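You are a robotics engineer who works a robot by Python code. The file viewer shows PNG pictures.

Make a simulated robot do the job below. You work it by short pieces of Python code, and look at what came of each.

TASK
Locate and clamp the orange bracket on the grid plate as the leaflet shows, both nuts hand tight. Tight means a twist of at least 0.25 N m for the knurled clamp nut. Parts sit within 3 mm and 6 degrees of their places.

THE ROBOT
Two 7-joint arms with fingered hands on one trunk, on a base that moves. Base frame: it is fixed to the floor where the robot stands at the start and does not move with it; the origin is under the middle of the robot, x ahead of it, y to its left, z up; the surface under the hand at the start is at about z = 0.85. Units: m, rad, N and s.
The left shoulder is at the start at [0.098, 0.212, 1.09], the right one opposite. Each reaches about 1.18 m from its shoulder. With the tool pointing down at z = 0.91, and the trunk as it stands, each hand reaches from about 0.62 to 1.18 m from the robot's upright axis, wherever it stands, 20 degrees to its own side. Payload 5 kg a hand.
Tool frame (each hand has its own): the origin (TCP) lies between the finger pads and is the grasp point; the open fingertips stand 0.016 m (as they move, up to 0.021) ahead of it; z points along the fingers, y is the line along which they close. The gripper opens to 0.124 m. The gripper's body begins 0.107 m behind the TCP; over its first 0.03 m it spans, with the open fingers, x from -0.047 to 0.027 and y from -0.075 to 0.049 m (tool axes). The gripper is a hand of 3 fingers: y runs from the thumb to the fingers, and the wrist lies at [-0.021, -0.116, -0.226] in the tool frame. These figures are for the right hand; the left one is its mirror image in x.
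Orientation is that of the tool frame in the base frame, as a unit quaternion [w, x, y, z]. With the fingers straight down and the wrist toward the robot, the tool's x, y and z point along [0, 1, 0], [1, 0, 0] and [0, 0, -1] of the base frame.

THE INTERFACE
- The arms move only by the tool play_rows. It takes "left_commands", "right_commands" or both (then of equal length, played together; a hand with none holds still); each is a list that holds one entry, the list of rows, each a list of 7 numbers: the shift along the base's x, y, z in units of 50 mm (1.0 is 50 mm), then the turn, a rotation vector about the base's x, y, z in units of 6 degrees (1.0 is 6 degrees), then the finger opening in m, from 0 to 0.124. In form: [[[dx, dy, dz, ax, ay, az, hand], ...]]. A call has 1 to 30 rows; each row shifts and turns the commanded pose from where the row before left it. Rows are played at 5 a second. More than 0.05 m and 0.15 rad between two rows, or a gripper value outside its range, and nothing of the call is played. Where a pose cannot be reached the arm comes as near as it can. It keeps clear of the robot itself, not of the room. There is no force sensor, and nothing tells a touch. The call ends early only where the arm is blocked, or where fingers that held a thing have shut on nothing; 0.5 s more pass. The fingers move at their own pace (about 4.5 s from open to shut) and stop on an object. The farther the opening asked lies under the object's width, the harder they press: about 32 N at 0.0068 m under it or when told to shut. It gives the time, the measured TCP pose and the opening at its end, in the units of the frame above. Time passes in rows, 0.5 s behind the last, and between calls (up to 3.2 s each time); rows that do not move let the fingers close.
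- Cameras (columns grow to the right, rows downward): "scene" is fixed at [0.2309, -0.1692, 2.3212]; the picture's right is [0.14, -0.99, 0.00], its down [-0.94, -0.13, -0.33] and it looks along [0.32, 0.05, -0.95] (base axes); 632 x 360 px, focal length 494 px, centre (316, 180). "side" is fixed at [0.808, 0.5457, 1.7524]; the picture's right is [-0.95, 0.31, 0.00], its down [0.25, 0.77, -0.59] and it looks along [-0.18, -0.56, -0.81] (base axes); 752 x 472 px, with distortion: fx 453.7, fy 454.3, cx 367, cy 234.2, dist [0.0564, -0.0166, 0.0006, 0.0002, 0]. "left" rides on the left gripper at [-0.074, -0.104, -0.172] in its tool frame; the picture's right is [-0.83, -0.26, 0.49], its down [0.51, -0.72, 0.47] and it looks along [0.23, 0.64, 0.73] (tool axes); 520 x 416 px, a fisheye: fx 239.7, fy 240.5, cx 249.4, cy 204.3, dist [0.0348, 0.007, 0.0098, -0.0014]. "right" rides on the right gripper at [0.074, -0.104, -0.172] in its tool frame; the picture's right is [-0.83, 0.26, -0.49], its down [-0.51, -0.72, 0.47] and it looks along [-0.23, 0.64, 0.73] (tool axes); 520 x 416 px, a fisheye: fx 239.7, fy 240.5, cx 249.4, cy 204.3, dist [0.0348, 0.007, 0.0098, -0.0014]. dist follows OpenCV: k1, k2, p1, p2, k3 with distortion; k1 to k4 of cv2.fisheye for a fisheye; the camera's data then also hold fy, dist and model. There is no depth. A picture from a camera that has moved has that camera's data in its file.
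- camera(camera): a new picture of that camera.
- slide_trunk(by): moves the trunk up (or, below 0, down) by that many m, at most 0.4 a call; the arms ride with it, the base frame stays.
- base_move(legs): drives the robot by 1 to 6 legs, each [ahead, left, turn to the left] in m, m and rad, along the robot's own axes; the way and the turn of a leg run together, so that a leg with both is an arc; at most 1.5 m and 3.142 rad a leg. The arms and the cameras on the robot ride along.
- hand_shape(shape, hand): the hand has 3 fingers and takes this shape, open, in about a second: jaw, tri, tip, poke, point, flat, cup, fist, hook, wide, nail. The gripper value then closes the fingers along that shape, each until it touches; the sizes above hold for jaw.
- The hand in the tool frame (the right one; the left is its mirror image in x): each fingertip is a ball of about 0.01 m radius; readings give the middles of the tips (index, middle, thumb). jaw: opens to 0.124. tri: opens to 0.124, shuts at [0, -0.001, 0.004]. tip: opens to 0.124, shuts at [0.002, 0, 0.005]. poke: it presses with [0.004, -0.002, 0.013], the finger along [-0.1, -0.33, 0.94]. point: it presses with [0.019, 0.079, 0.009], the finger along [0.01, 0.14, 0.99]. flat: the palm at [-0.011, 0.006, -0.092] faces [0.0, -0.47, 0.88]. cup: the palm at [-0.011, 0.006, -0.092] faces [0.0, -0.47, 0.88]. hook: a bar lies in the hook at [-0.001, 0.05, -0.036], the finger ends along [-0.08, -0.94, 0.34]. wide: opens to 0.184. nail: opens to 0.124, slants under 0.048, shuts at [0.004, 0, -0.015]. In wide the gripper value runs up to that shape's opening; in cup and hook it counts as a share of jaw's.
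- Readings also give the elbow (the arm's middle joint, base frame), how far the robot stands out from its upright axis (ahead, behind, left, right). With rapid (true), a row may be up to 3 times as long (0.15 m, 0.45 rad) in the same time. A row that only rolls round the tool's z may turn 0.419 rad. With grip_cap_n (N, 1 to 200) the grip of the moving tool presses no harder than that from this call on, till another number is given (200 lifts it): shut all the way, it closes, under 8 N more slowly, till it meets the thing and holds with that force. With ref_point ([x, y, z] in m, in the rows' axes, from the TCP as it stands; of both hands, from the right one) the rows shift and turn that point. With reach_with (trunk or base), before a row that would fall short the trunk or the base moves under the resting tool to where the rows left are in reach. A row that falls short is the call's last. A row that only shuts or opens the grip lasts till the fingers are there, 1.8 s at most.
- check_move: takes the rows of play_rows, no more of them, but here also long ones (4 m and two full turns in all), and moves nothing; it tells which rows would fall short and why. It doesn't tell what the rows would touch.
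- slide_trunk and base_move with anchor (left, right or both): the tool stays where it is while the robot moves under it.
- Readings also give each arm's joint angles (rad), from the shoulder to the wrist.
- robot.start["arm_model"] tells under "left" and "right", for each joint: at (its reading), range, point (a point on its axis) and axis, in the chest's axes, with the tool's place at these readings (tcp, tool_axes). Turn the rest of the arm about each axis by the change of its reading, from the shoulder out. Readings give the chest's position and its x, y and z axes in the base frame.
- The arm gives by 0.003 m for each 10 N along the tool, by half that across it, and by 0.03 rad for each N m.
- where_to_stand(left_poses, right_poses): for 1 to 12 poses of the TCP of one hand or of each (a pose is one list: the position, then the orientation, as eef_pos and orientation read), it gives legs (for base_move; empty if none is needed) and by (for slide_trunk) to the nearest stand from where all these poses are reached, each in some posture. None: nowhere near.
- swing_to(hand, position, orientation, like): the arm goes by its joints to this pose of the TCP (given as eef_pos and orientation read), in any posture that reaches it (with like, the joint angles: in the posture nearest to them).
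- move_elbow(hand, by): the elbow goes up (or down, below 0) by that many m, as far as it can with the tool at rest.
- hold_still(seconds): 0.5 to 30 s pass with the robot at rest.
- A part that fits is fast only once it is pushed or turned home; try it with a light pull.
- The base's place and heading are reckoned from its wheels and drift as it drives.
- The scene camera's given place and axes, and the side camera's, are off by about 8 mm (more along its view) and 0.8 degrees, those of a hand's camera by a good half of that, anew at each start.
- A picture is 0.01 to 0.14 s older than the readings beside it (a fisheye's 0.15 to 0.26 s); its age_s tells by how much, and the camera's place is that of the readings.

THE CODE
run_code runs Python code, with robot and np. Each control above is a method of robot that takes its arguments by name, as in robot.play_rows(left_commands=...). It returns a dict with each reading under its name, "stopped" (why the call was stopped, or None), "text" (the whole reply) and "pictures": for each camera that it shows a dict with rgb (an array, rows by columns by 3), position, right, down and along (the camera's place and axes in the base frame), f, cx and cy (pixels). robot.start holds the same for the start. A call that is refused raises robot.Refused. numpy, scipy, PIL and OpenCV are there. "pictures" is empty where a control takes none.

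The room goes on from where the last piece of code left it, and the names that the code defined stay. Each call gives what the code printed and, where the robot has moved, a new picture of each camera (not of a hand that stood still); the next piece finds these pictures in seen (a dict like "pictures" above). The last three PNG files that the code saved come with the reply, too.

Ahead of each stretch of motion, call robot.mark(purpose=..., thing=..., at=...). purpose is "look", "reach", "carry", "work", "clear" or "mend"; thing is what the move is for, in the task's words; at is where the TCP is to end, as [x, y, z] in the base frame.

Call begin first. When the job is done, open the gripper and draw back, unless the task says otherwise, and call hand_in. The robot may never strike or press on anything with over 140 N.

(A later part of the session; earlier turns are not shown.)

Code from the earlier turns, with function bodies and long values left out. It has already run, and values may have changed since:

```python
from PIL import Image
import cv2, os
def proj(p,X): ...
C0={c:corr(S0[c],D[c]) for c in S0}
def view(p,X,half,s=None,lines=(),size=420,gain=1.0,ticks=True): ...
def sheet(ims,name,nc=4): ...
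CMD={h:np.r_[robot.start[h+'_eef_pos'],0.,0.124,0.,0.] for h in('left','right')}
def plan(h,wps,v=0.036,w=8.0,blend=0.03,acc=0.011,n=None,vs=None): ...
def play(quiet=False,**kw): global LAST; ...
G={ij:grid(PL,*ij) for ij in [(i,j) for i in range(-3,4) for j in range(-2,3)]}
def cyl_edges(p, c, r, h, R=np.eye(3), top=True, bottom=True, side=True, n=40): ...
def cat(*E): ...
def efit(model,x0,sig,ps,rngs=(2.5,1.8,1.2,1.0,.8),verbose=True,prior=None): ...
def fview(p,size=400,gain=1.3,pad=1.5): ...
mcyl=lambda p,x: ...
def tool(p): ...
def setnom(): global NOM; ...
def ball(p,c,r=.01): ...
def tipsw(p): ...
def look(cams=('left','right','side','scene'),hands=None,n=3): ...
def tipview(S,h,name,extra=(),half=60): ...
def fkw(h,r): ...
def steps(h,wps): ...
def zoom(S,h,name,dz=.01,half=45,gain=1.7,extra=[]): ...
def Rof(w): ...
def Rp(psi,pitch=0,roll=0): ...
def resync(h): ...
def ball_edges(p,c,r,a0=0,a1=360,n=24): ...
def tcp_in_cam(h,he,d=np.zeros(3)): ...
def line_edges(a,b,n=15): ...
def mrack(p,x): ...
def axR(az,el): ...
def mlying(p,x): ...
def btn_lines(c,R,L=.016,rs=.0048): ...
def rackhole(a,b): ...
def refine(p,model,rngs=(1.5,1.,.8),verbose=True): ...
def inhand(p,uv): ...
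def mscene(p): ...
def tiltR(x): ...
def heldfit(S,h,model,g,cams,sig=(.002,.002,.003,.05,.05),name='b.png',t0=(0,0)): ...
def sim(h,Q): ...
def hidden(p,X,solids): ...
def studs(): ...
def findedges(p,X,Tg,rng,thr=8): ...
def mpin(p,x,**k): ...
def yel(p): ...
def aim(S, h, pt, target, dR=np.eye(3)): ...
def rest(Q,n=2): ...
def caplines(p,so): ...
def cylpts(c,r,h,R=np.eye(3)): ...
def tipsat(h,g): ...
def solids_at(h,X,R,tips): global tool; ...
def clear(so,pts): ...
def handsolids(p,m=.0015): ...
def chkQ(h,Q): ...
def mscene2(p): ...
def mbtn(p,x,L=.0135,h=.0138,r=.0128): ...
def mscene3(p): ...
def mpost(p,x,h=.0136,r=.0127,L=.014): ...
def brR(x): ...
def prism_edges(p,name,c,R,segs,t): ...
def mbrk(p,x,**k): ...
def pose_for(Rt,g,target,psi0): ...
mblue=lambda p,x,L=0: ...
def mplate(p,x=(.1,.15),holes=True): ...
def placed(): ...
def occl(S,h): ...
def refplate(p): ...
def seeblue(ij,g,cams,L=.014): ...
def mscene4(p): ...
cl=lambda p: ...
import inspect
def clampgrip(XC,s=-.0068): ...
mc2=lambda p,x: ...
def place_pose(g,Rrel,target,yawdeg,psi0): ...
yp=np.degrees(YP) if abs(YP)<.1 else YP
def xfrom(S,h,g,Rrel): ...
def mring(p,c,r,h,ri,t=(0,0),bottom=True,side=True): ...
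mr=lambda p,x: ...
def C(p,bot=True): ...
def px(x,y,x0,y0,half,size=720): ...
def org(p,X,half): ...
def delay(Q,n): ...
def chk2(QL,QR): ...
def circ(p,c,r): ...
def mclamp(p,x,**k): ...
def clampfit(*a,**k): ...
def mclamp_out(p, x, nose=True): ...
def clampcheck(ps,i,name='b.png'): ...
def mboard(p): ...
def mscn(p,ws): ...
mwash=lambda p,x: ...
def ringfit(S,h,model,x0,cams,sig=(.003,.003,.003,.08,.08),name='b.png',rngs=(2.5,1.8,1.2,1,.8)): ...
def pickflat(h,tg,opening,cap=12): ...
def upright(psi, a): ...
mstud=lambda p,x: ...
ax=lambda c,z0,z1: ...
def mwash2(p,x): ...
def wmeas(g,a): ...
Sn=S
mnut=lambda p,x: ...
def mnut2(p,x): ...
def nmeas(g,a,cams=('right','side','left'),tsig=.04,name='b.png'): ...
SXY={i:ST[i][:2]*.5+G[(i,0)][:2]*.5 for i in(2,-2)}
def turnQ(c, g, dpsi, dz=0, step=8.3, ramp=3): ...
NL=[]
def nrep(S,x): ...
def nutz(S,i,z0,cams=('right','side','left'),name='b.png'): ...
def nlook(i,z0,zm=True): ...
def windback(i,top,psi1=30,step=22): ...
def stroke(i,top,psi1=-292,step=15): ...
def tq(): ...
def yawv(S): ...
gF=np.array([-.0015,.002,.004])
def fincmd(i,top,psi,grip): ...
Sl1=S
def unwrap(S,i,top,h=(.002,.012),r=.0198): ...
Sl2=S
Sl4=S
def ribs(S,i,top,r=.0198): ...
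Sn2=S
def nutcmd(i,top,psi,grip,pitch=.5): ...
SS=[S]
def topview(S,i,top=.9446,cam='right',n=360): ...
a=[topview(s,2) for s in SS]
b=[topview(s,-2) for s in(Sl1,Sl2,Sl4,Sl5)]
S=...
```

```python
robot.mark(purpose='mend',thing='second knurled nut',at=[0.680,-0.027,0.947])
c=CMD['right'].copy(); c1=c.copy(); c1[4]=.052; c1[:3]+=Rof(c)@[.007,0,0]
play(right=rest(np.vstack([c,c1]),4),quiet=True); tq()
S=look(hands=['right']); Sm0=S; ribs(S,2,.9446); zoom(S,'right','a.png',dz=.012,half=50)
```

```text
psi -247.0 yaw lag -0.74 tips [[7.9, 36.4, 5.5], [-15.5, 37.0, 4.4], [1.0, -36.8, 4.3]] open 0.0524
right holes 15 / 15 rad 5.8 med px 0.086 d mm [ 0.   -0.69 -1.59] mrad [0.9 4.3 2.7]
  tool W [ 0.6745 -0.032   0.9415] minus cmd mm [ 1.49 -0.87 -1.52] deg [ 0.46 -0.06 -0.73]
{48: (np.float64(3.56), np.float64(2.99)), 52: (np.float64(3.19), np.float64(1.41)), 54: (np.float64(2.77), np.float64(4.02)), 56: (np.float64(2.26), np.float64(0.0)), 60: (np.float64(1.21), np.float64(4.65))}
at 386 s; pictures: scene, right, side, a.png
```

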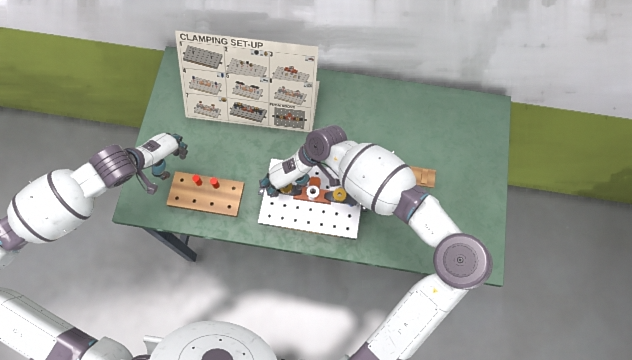

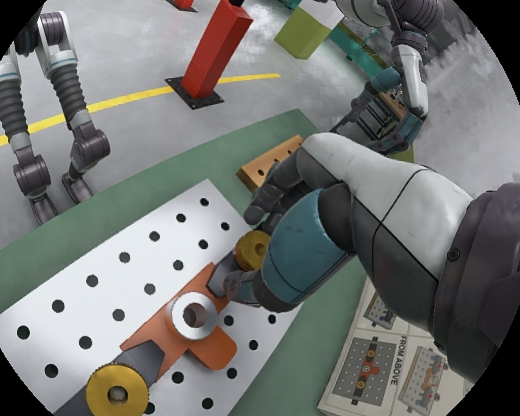

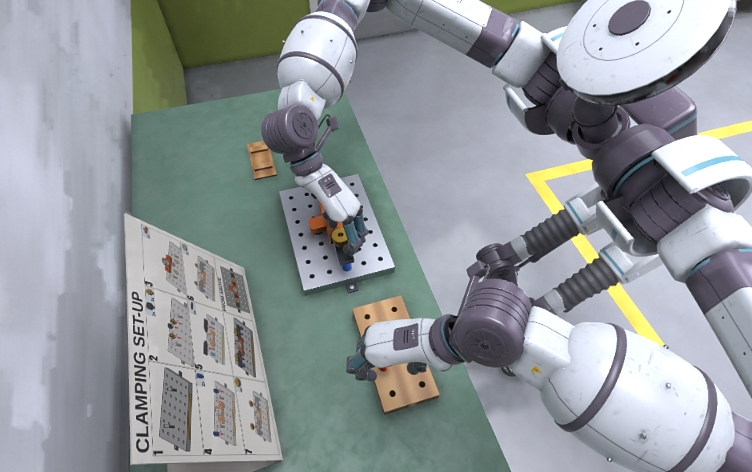

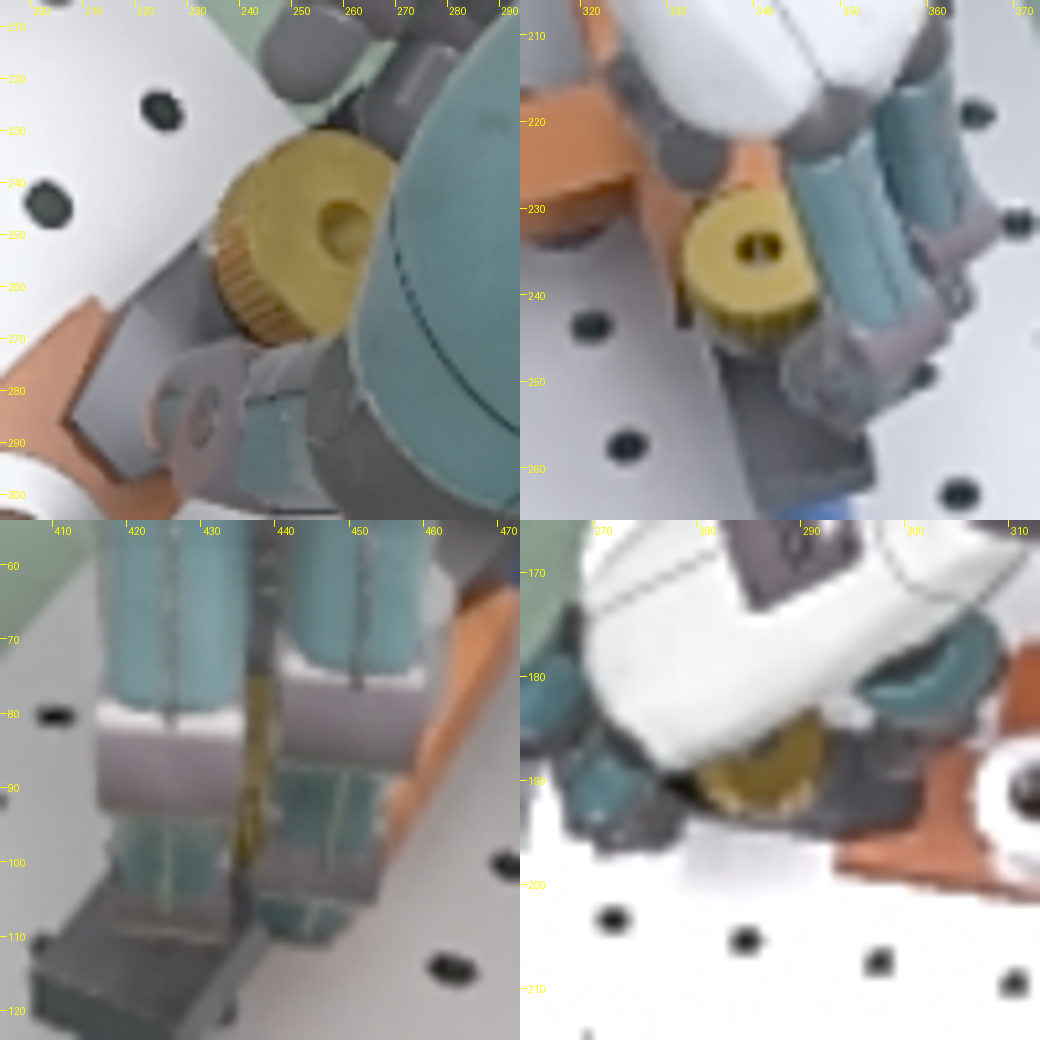

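```python
robot.mark(purpose='work',thing='second knurled nut',at=[0.680,-0.027,0.947])
gF=np.array([-.001,.002,.004]); gT=gF.copy()
c=CMD['right'].copy(); c2=nutcmd(2,.9446+.0018,-240,.046); c3=c2.copy(); c3[4]=0
play(right=rest(np.vstack([c,(c+c2)/2,c2,c2,c3]),2),quiet=True); tq()
NL.clear(); S,x=nlook(2,.9446,False); ribs(S,2,.9446); SM=[S]
for k in range(3):
    r=play(right=rest(turnQ(CMD['right'].copy(),gF,-6,0,step=3,ramp=0),2),quiet=True); lag=tq()
    S=look(hands=['right']); occl(S,'right'); x=nutz(S,2,.9446); ribs(S,2,.9446); SM.append(S)
    X,R=tool(S['right']); g=R.T@(x[:3]-X)
    if lag>.5 or r['stopped'] or g[0]<-.0045: break
zoom(S,'right','a.png',dz=.012,half=50); sheet([unwrap(s,2,.9446) for s in [Sm0]+SM],'c.png',1)
```

```text
psi -240.0 yaw lag -0.57 tips [[7.4, 27.4, 5.0], [-14.8, 23.6, 4.3], [0.2, -25.2, 2.9]] open 0.0292
right holes 16 / 16 rad 5.77 med px 0.086 d mm [-0.46 -1.03 -1.5 ] mrad [-0.2  1.7  0.3]
  tool W [ 0.6812 -0.0288  0.9424] minus cmd mm [ 1.01 -0.54 -1.8 ] deg [ 0.67 -0.09 -0.72]
fit [680.18 -25.26 944.57  -0.45  -0.06] +- [0.09 0.14 0.2  3.83 3.94] ['35/46', '22/64', '0/64']
in tool [-0.8   3.6  -2.11]
t,psi,cmdz,nut top,err xyz,yaw err vis,read
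[[ 388.7  -240.    947.93  944.57    1.01   -0.54   -1.8    -0.72   -0.57]]
{48: (np.float64(3.54), np.float64(3.19)), 52: (np.float64(2.94), np.float64(2.05)), 54: (np.float64(2.56), np.float64(4.88)), 56: (np.float64(2.15), np.float64(1.09)), 60: (np.float64(1.38), np.float64(0.33))}
psi -246.0 yaw lag 0.01 tips [[10.2, 26.2, 4.5], [-15.1, 25.0, 5.0], [-4.0, -24.6, 3.2]] open 0.0288
right holes 16 / 16 rad 5.79 med px 0.084 d mm [-0.75 -1.04 -0.96] mrad [ 0.6  1.8 -0.1]
  tool W [ 0.6796 -0.0289  0.9428] minus cmd mm [-0.39 -0.71 -1.35] deg [ 0.63  0.17 -0.18]
fit [680.09 -25.25 944.7   -1.51   0.14] +- [0.08 0.15 0.21 3.93 3.94] ['31/45', '20/64', '0/64']
in tool [-1.94  3.2  -1.8 ]
{48: (np.float64(3.88), np.float64(2.67)), 52: (np.float64(3.44), np.float64(1.3)), 54: (np.float64(3.02), np.float64(4.02)), 56: (np.float64(2.54), np.float64(0.11)), 60: (np.float64(1.58), np.float64(5.03))}
psi -252.0 yaw lag 0.19 tips [[11.0, 25.0, 4.7], [-16.1, 23.3, 3.9], [-2.3, -23.7, 3.8]] open 0.0283
right holes 16 / 16 rad 5.82 med px 0.063 d mm [-1.99 -0.96 -2.44] mrad [-0.9  2.8  0.3]
  tool W [ 0.68   -0.029   0.9426] minus cmd mm [ 0.3  -0.79 -1.62] deg [ 0.71 -0.31 -0.02]
fit [680.01 -25.28 944.58  -0.28   0.59] +- [0.09 0.15 0.21 3.78 3.94] ['36/46', '12/64', '1/64']
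in tool [-1.13  3.57 -1.95]
{48: (np.float64(6.22), np.float64(2.41)), 52: (np.float64(5.61), np.float64(0.68)), 54: (np.float64(4.98), np.float64(3.25)), 56: (np.float64(4.23), np.float64(5.63)), 60: (np.float64(2.7), np.float64(3.96))}
psi -258.0 yaw lag 0.06 tips [[10.1, 25.4, 3.5], [-16.1, 23.3, 3.9], [3.0, -23.8, 2.4]] open 0.0292
right holes 14 / 14 rad 5.8 med px 0.066 d mm [ 0.27 -0.86 -2.84] mrad [ 5.1 -0.9 -6.6]
  tool W [ 0.6791 -0.0292  0.9424] minus cmd mm [-0.38 -1.04 -1.74] deg [ 0.47 -0.06  0.53]
fit [680.11 -25.18 944.32  -0.33   0.43] +- [0.09 0.16 0.23 3.86 3.95] ['34/46', '10/64', '1/64']
in tool [-1.82  3.73 -1.8 ]
{48: (np.float64(7.72), np.float64(2.32)), 52: (np.float64(6.98), np.float64(0.3)), 54: (np.float64(6.25), np.float64(2.73)), 56: (np.float64(5.38), np.float64(5.0)), 60: (np.float64(3.55), np.float64(3.09))}
at 392 s; pictures: scene, right, side, b.png, a.png, c.png
```

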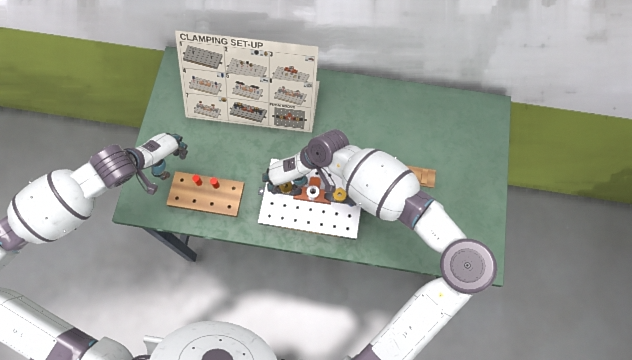

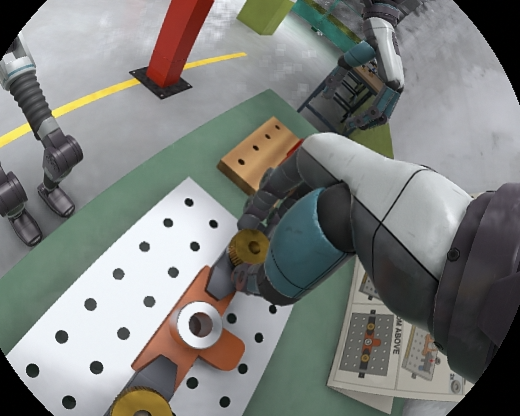

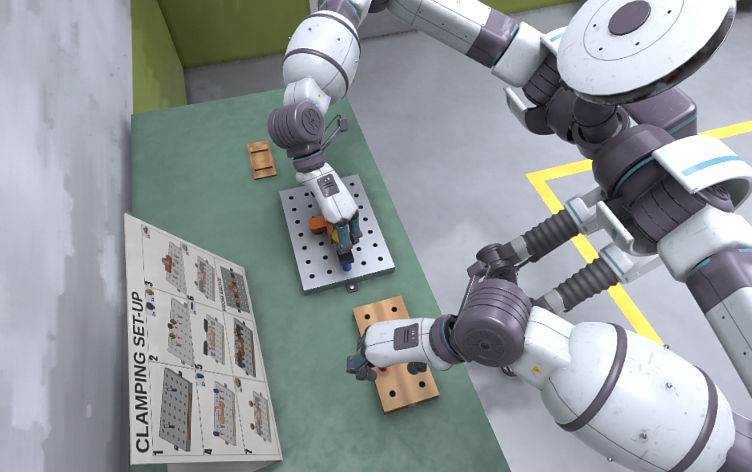

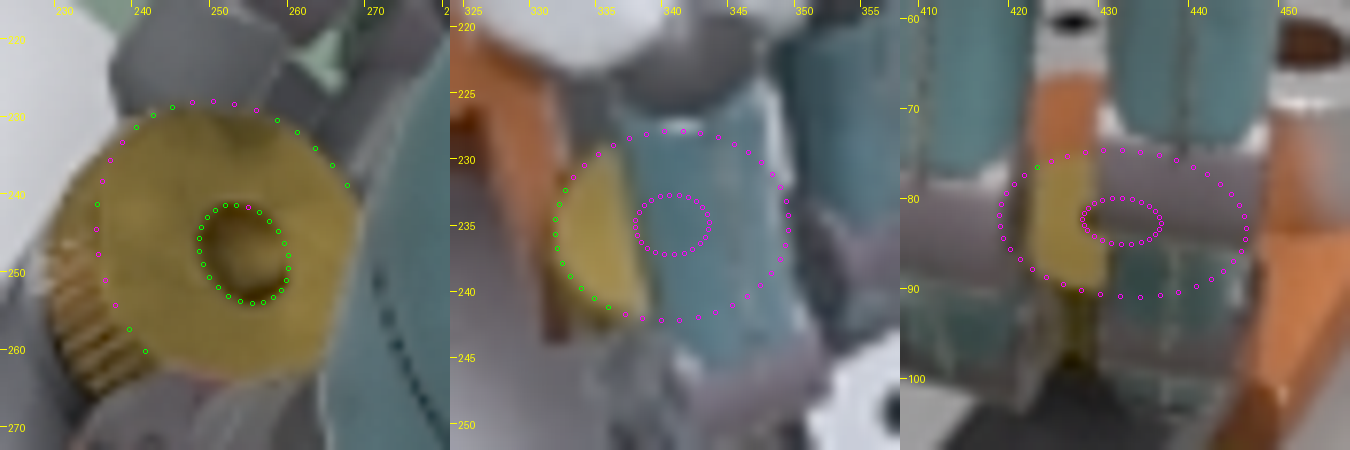

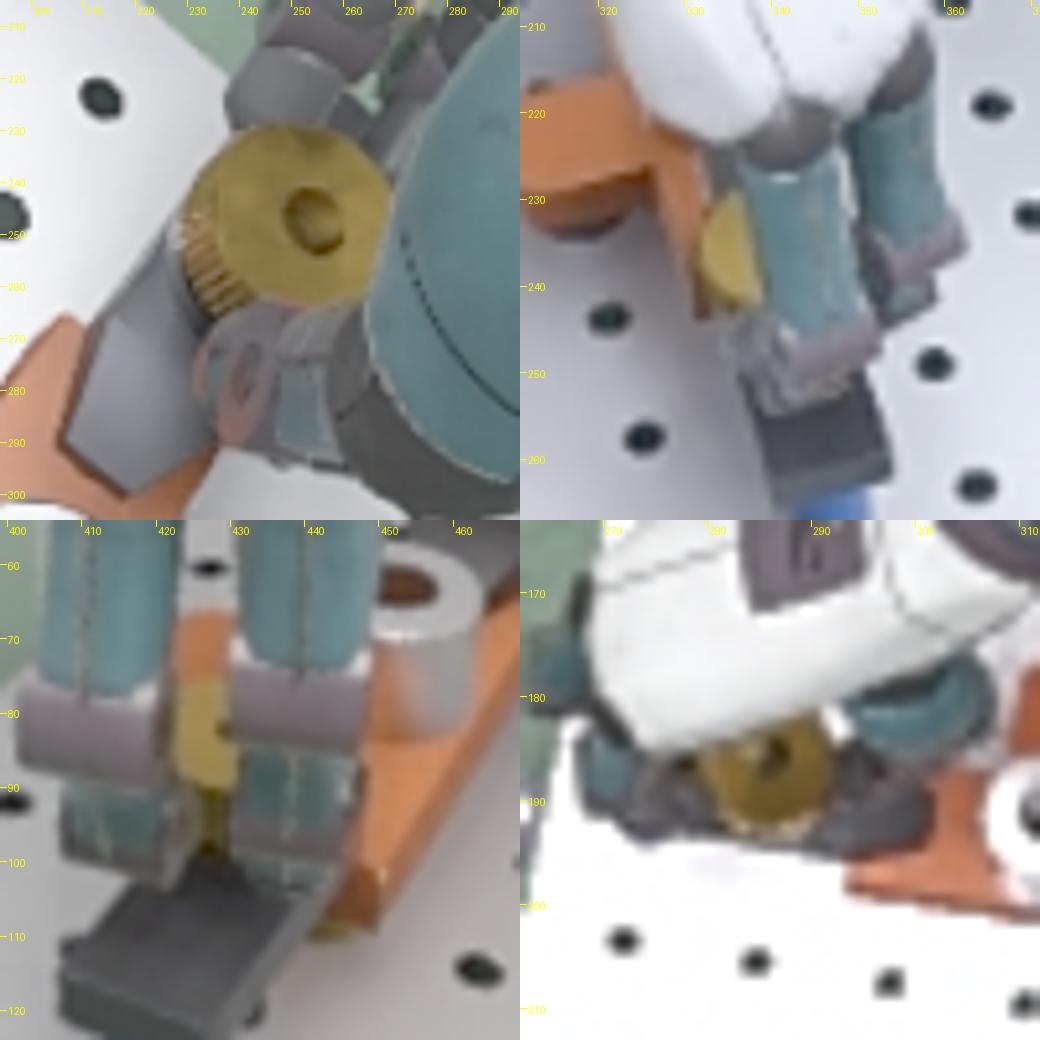

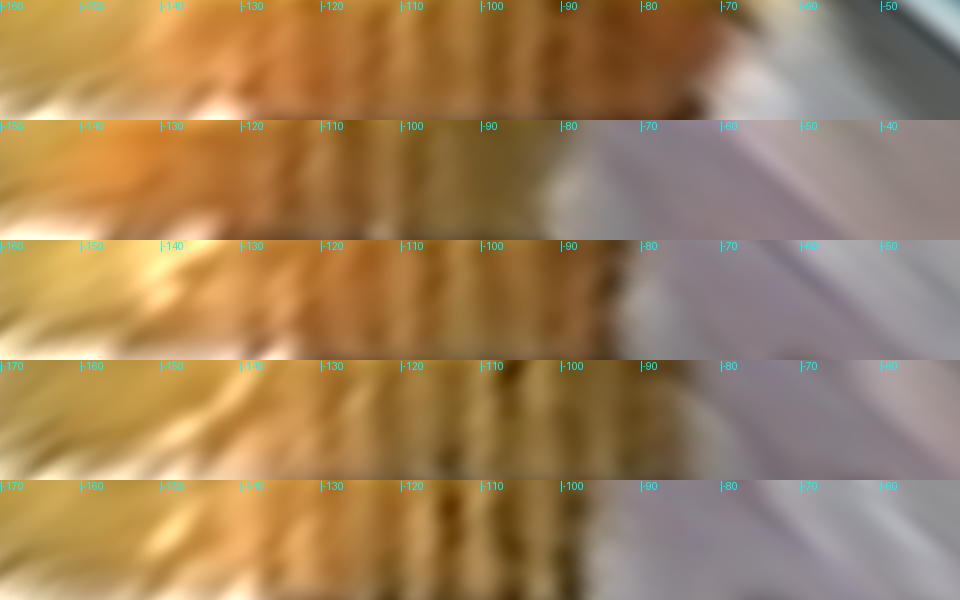

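```python
robot.mark(purpose='clear',thing='second knurled nut',at=[0.66,-0.30,1.06])
c=CMD['right'].copy(); c1=c.copy(); c1[4]=.054; CMD['right']=c1
Q=plan('right',[(None,None,1.03),(0.66,-0.30,1.06,-250,0.07,0,0)],blend=[(.04,.07)]); CMD['right']=c; Q=np.vstack([c,Q])
if chkQ('right',Q):
    play(right=Q[:2],quiet=True); tq(); S=look(hands=['right']); ribs(S,2,.9446)
    play(right=rest(Q[1:],2))
S=look(); SF=S; ps=lambda:[cl(S[c]) for c in('right','left','side','scene')]
for i in(2,-2):
    clampcheck(ps(),i,None)
    x=efit(mnut,[*SXY[i],.9446,0,0],(.002,.002,.003,.02,.02),ps()); print('nut',i,((x[:2]-G[(i,0)][:2])*1e3).round(2),x[2].round(4))
Pc=np.array([*G[(0,0)][:2],.905])
sheet([view(S['right'],Pc,110,size=700,gain=1.3),view(S['left'],Pc+[0,.03,0],75,size=700,gain=1.3),view(S['side'],Pc,65,size=700,gain=1.2),view(S['scene'],Pc,58,size=700)],'a.png',2)
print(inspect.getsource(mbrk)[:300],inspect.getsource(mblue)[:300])
```

```text
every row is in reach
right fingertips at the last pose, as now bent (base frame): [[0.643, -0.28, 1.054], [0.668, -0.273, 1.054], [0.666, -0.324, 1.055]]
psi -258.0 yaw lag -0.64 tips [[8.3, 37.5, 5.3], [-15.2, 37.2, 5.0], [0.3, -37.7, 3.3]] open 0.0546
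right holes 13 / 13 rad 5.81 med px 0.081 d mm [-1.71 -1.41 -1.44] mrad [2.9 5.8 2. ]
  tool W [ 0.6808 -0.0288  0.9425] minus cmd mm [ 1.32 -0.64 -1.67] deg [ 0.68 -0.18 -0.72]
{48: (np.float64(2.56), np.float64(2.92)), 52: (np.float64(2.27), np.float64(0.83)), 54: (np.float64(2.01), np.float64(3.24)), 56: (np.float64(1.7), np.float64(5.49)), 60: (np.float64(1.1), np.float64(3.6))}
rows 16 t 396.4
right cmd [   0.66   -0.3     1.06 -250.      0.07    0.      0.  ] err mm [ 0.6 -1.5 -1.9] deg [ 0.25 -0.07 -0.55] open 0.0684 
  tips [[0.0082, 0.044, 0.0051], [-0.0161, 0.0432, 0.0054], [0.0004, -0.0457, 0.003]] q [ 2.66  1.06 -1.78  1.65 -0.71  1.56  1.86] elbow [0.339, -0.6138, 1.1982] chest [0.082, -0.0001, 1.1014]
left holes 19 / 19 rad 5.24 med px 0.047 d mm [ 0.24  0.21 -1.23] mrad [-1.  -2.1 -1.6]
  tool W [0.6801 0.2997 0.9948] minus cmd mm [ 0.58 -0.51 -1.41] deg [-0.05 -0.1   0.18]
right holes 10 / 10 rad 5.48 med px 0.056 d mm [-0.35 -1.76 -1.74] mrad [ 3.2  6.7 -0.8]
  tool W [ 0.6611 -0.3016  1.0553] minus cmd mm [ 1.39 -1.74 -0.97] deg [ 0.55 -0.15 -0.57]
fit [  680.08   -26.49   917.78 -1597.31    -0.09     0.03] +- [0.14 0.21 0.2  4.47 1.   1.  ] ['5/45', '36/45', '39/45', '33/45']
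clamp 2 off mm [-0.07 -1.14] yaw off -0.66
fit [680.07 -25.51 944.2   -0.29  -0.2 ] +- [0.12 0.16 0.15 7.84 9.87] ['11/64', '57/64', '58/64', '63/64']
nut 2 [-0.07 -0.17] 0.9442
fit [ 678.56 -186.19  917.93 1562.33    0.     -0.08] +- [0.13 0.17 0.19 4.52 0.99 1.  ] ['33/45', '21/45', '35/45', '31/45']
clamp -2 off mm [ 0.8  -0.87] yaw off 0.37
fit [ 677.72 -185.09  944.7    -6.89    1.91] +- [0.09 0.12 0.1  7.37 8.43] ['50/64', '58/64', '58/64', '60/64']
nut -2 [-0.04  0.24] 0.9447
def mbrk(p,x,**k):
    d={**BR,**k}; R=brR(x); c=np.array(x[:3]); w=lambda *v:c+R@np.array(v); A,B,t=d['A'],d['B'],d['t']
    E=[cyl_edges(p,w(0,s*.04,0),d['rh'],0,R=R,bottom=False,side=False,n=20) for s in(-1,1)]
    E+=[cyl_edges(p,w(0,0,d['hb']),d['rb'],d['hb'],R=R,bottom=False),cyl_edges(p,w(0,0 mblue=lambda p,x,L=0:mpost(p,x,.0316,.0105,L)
at 396 s; pictures: scene, right, side, a.png
```

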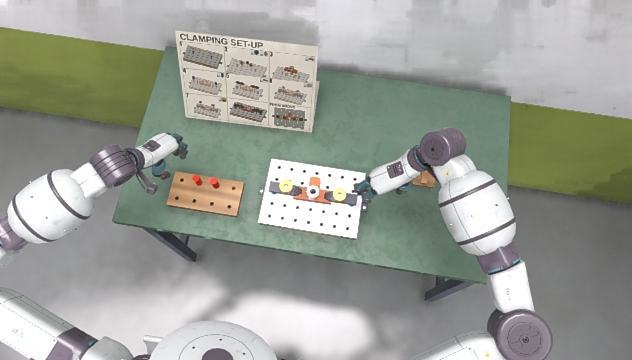

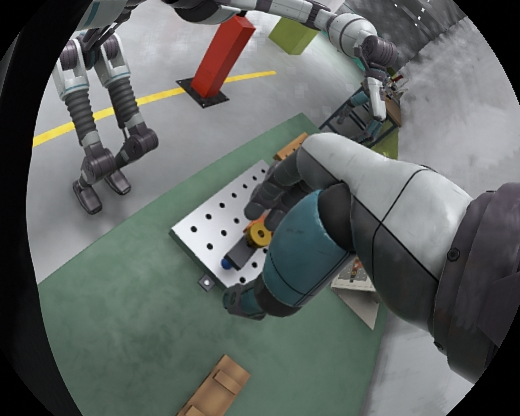

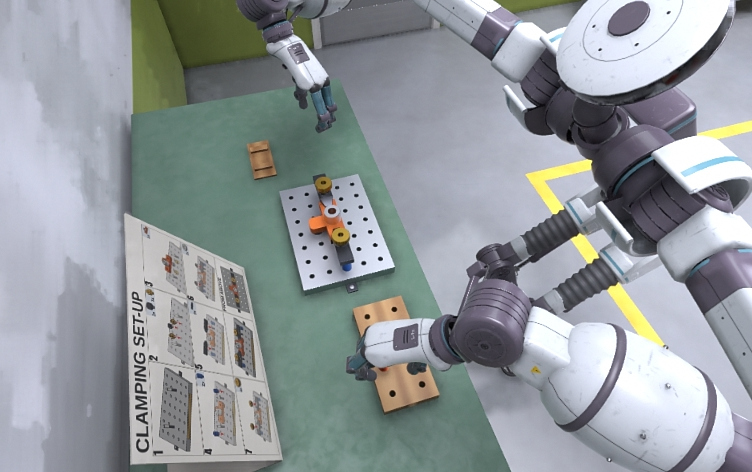

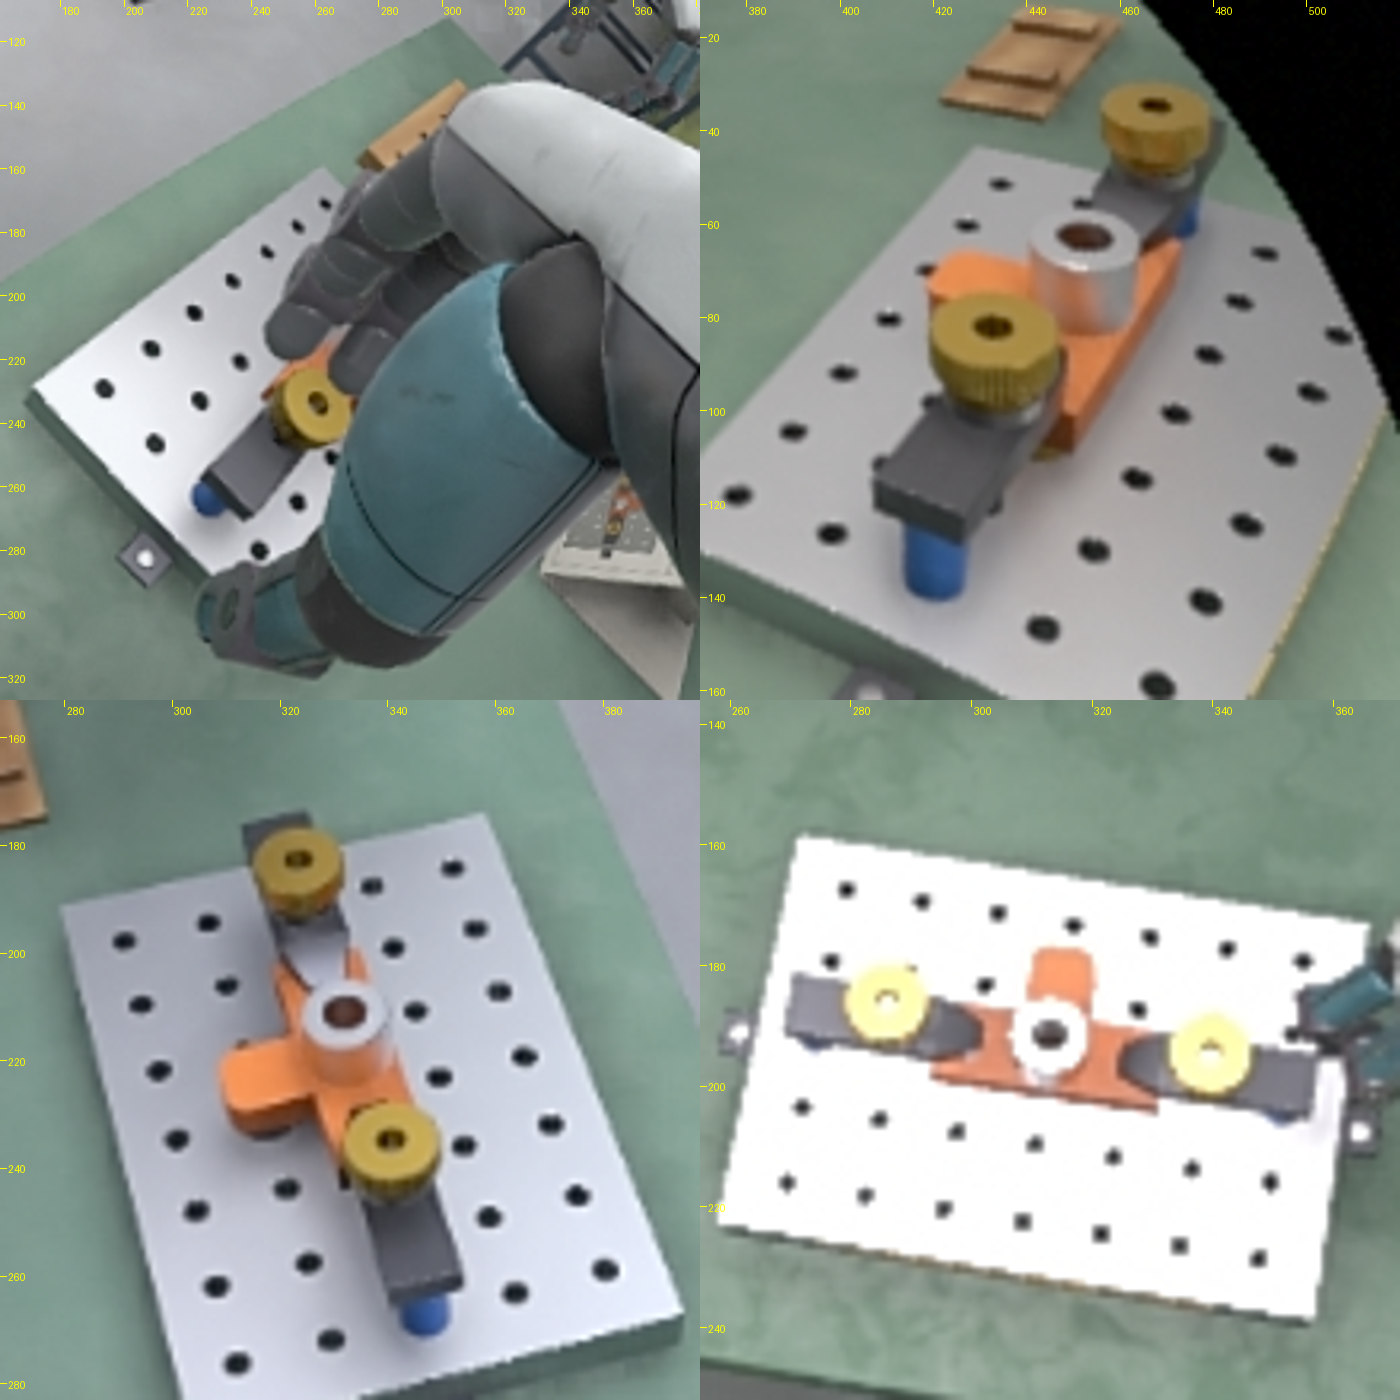

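```python
for nm,s in(('before nuts',Sn),('now',SF)):
    x=efit(mbrk,[*G[(0,0)][:2],.904,np.radians(yp),0,0],(.002,.002,.002,.03,.03,.03),[cl(s[c]) for c in('left','side','scene')],verbose=False)
    print(nm,'bracket off mm',((x[:3]-[*G[(0,0)][:2],.904])*1e3).round(2),'yaw/tilt',(np.degrees(x[3:6])-[yp,0,0]).round(2))
for nm,s,cams in(('after right',Sn2,('left','side','scene')),('now',SF,('left','side','scene')),('during left',SS[3],('right',))):
    print(nm,'right nut',efit(mnut,[*SXY[-2],.9446,0,0],(.0002,.0002,.003,.005,.005),[cl(s[c]) for c in cams],verbose=False)[2].round(5))
sheet([Image.fromarray(C0['side']['rgb']),Image.fromarray(SF['side']['rgb']),Image.fromarray(C0['scene']['rgb']),Image.fromarray(SF['scene']['rgb'])],'a.png',2)
```

```text
before nuts bracket off mm [ 0.12 -0.27 -0.14] yaw/tilt [ 0.41 -0.18  0.32]
now bracket off mm [-0.18 -0.77 -0.48] yaw/tilt [ 0.59 -0.55  0.16]
after right right nut 0.9444
now right nut 0.94453
during left right nut 0.94461
at 396 s; pictures: a.png
```

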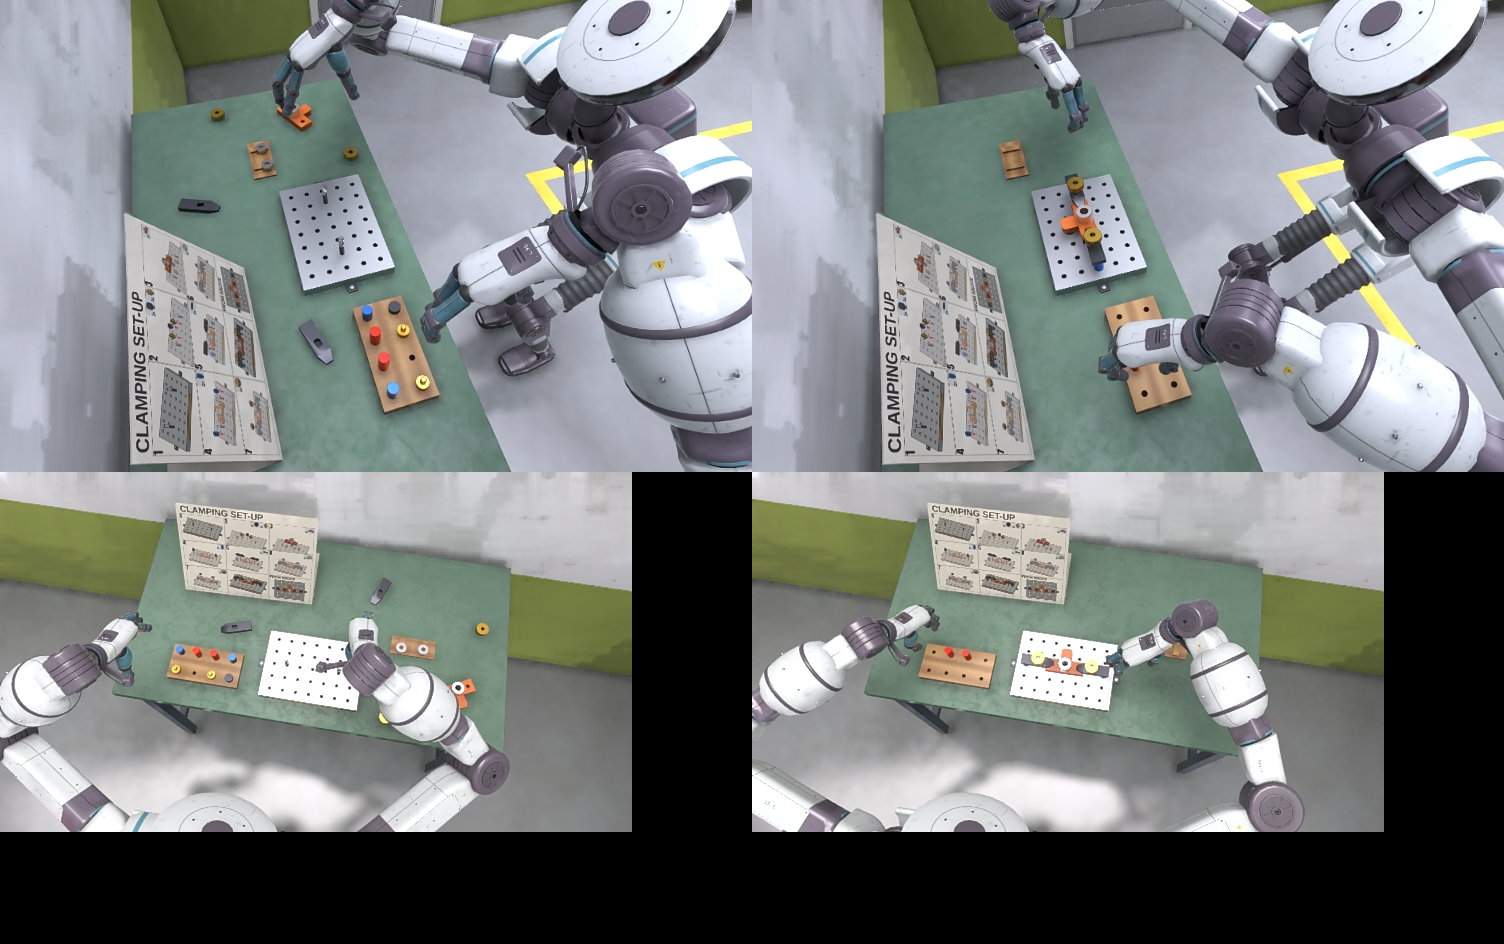

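Request:
hand_in()

```text
Handed in.
```

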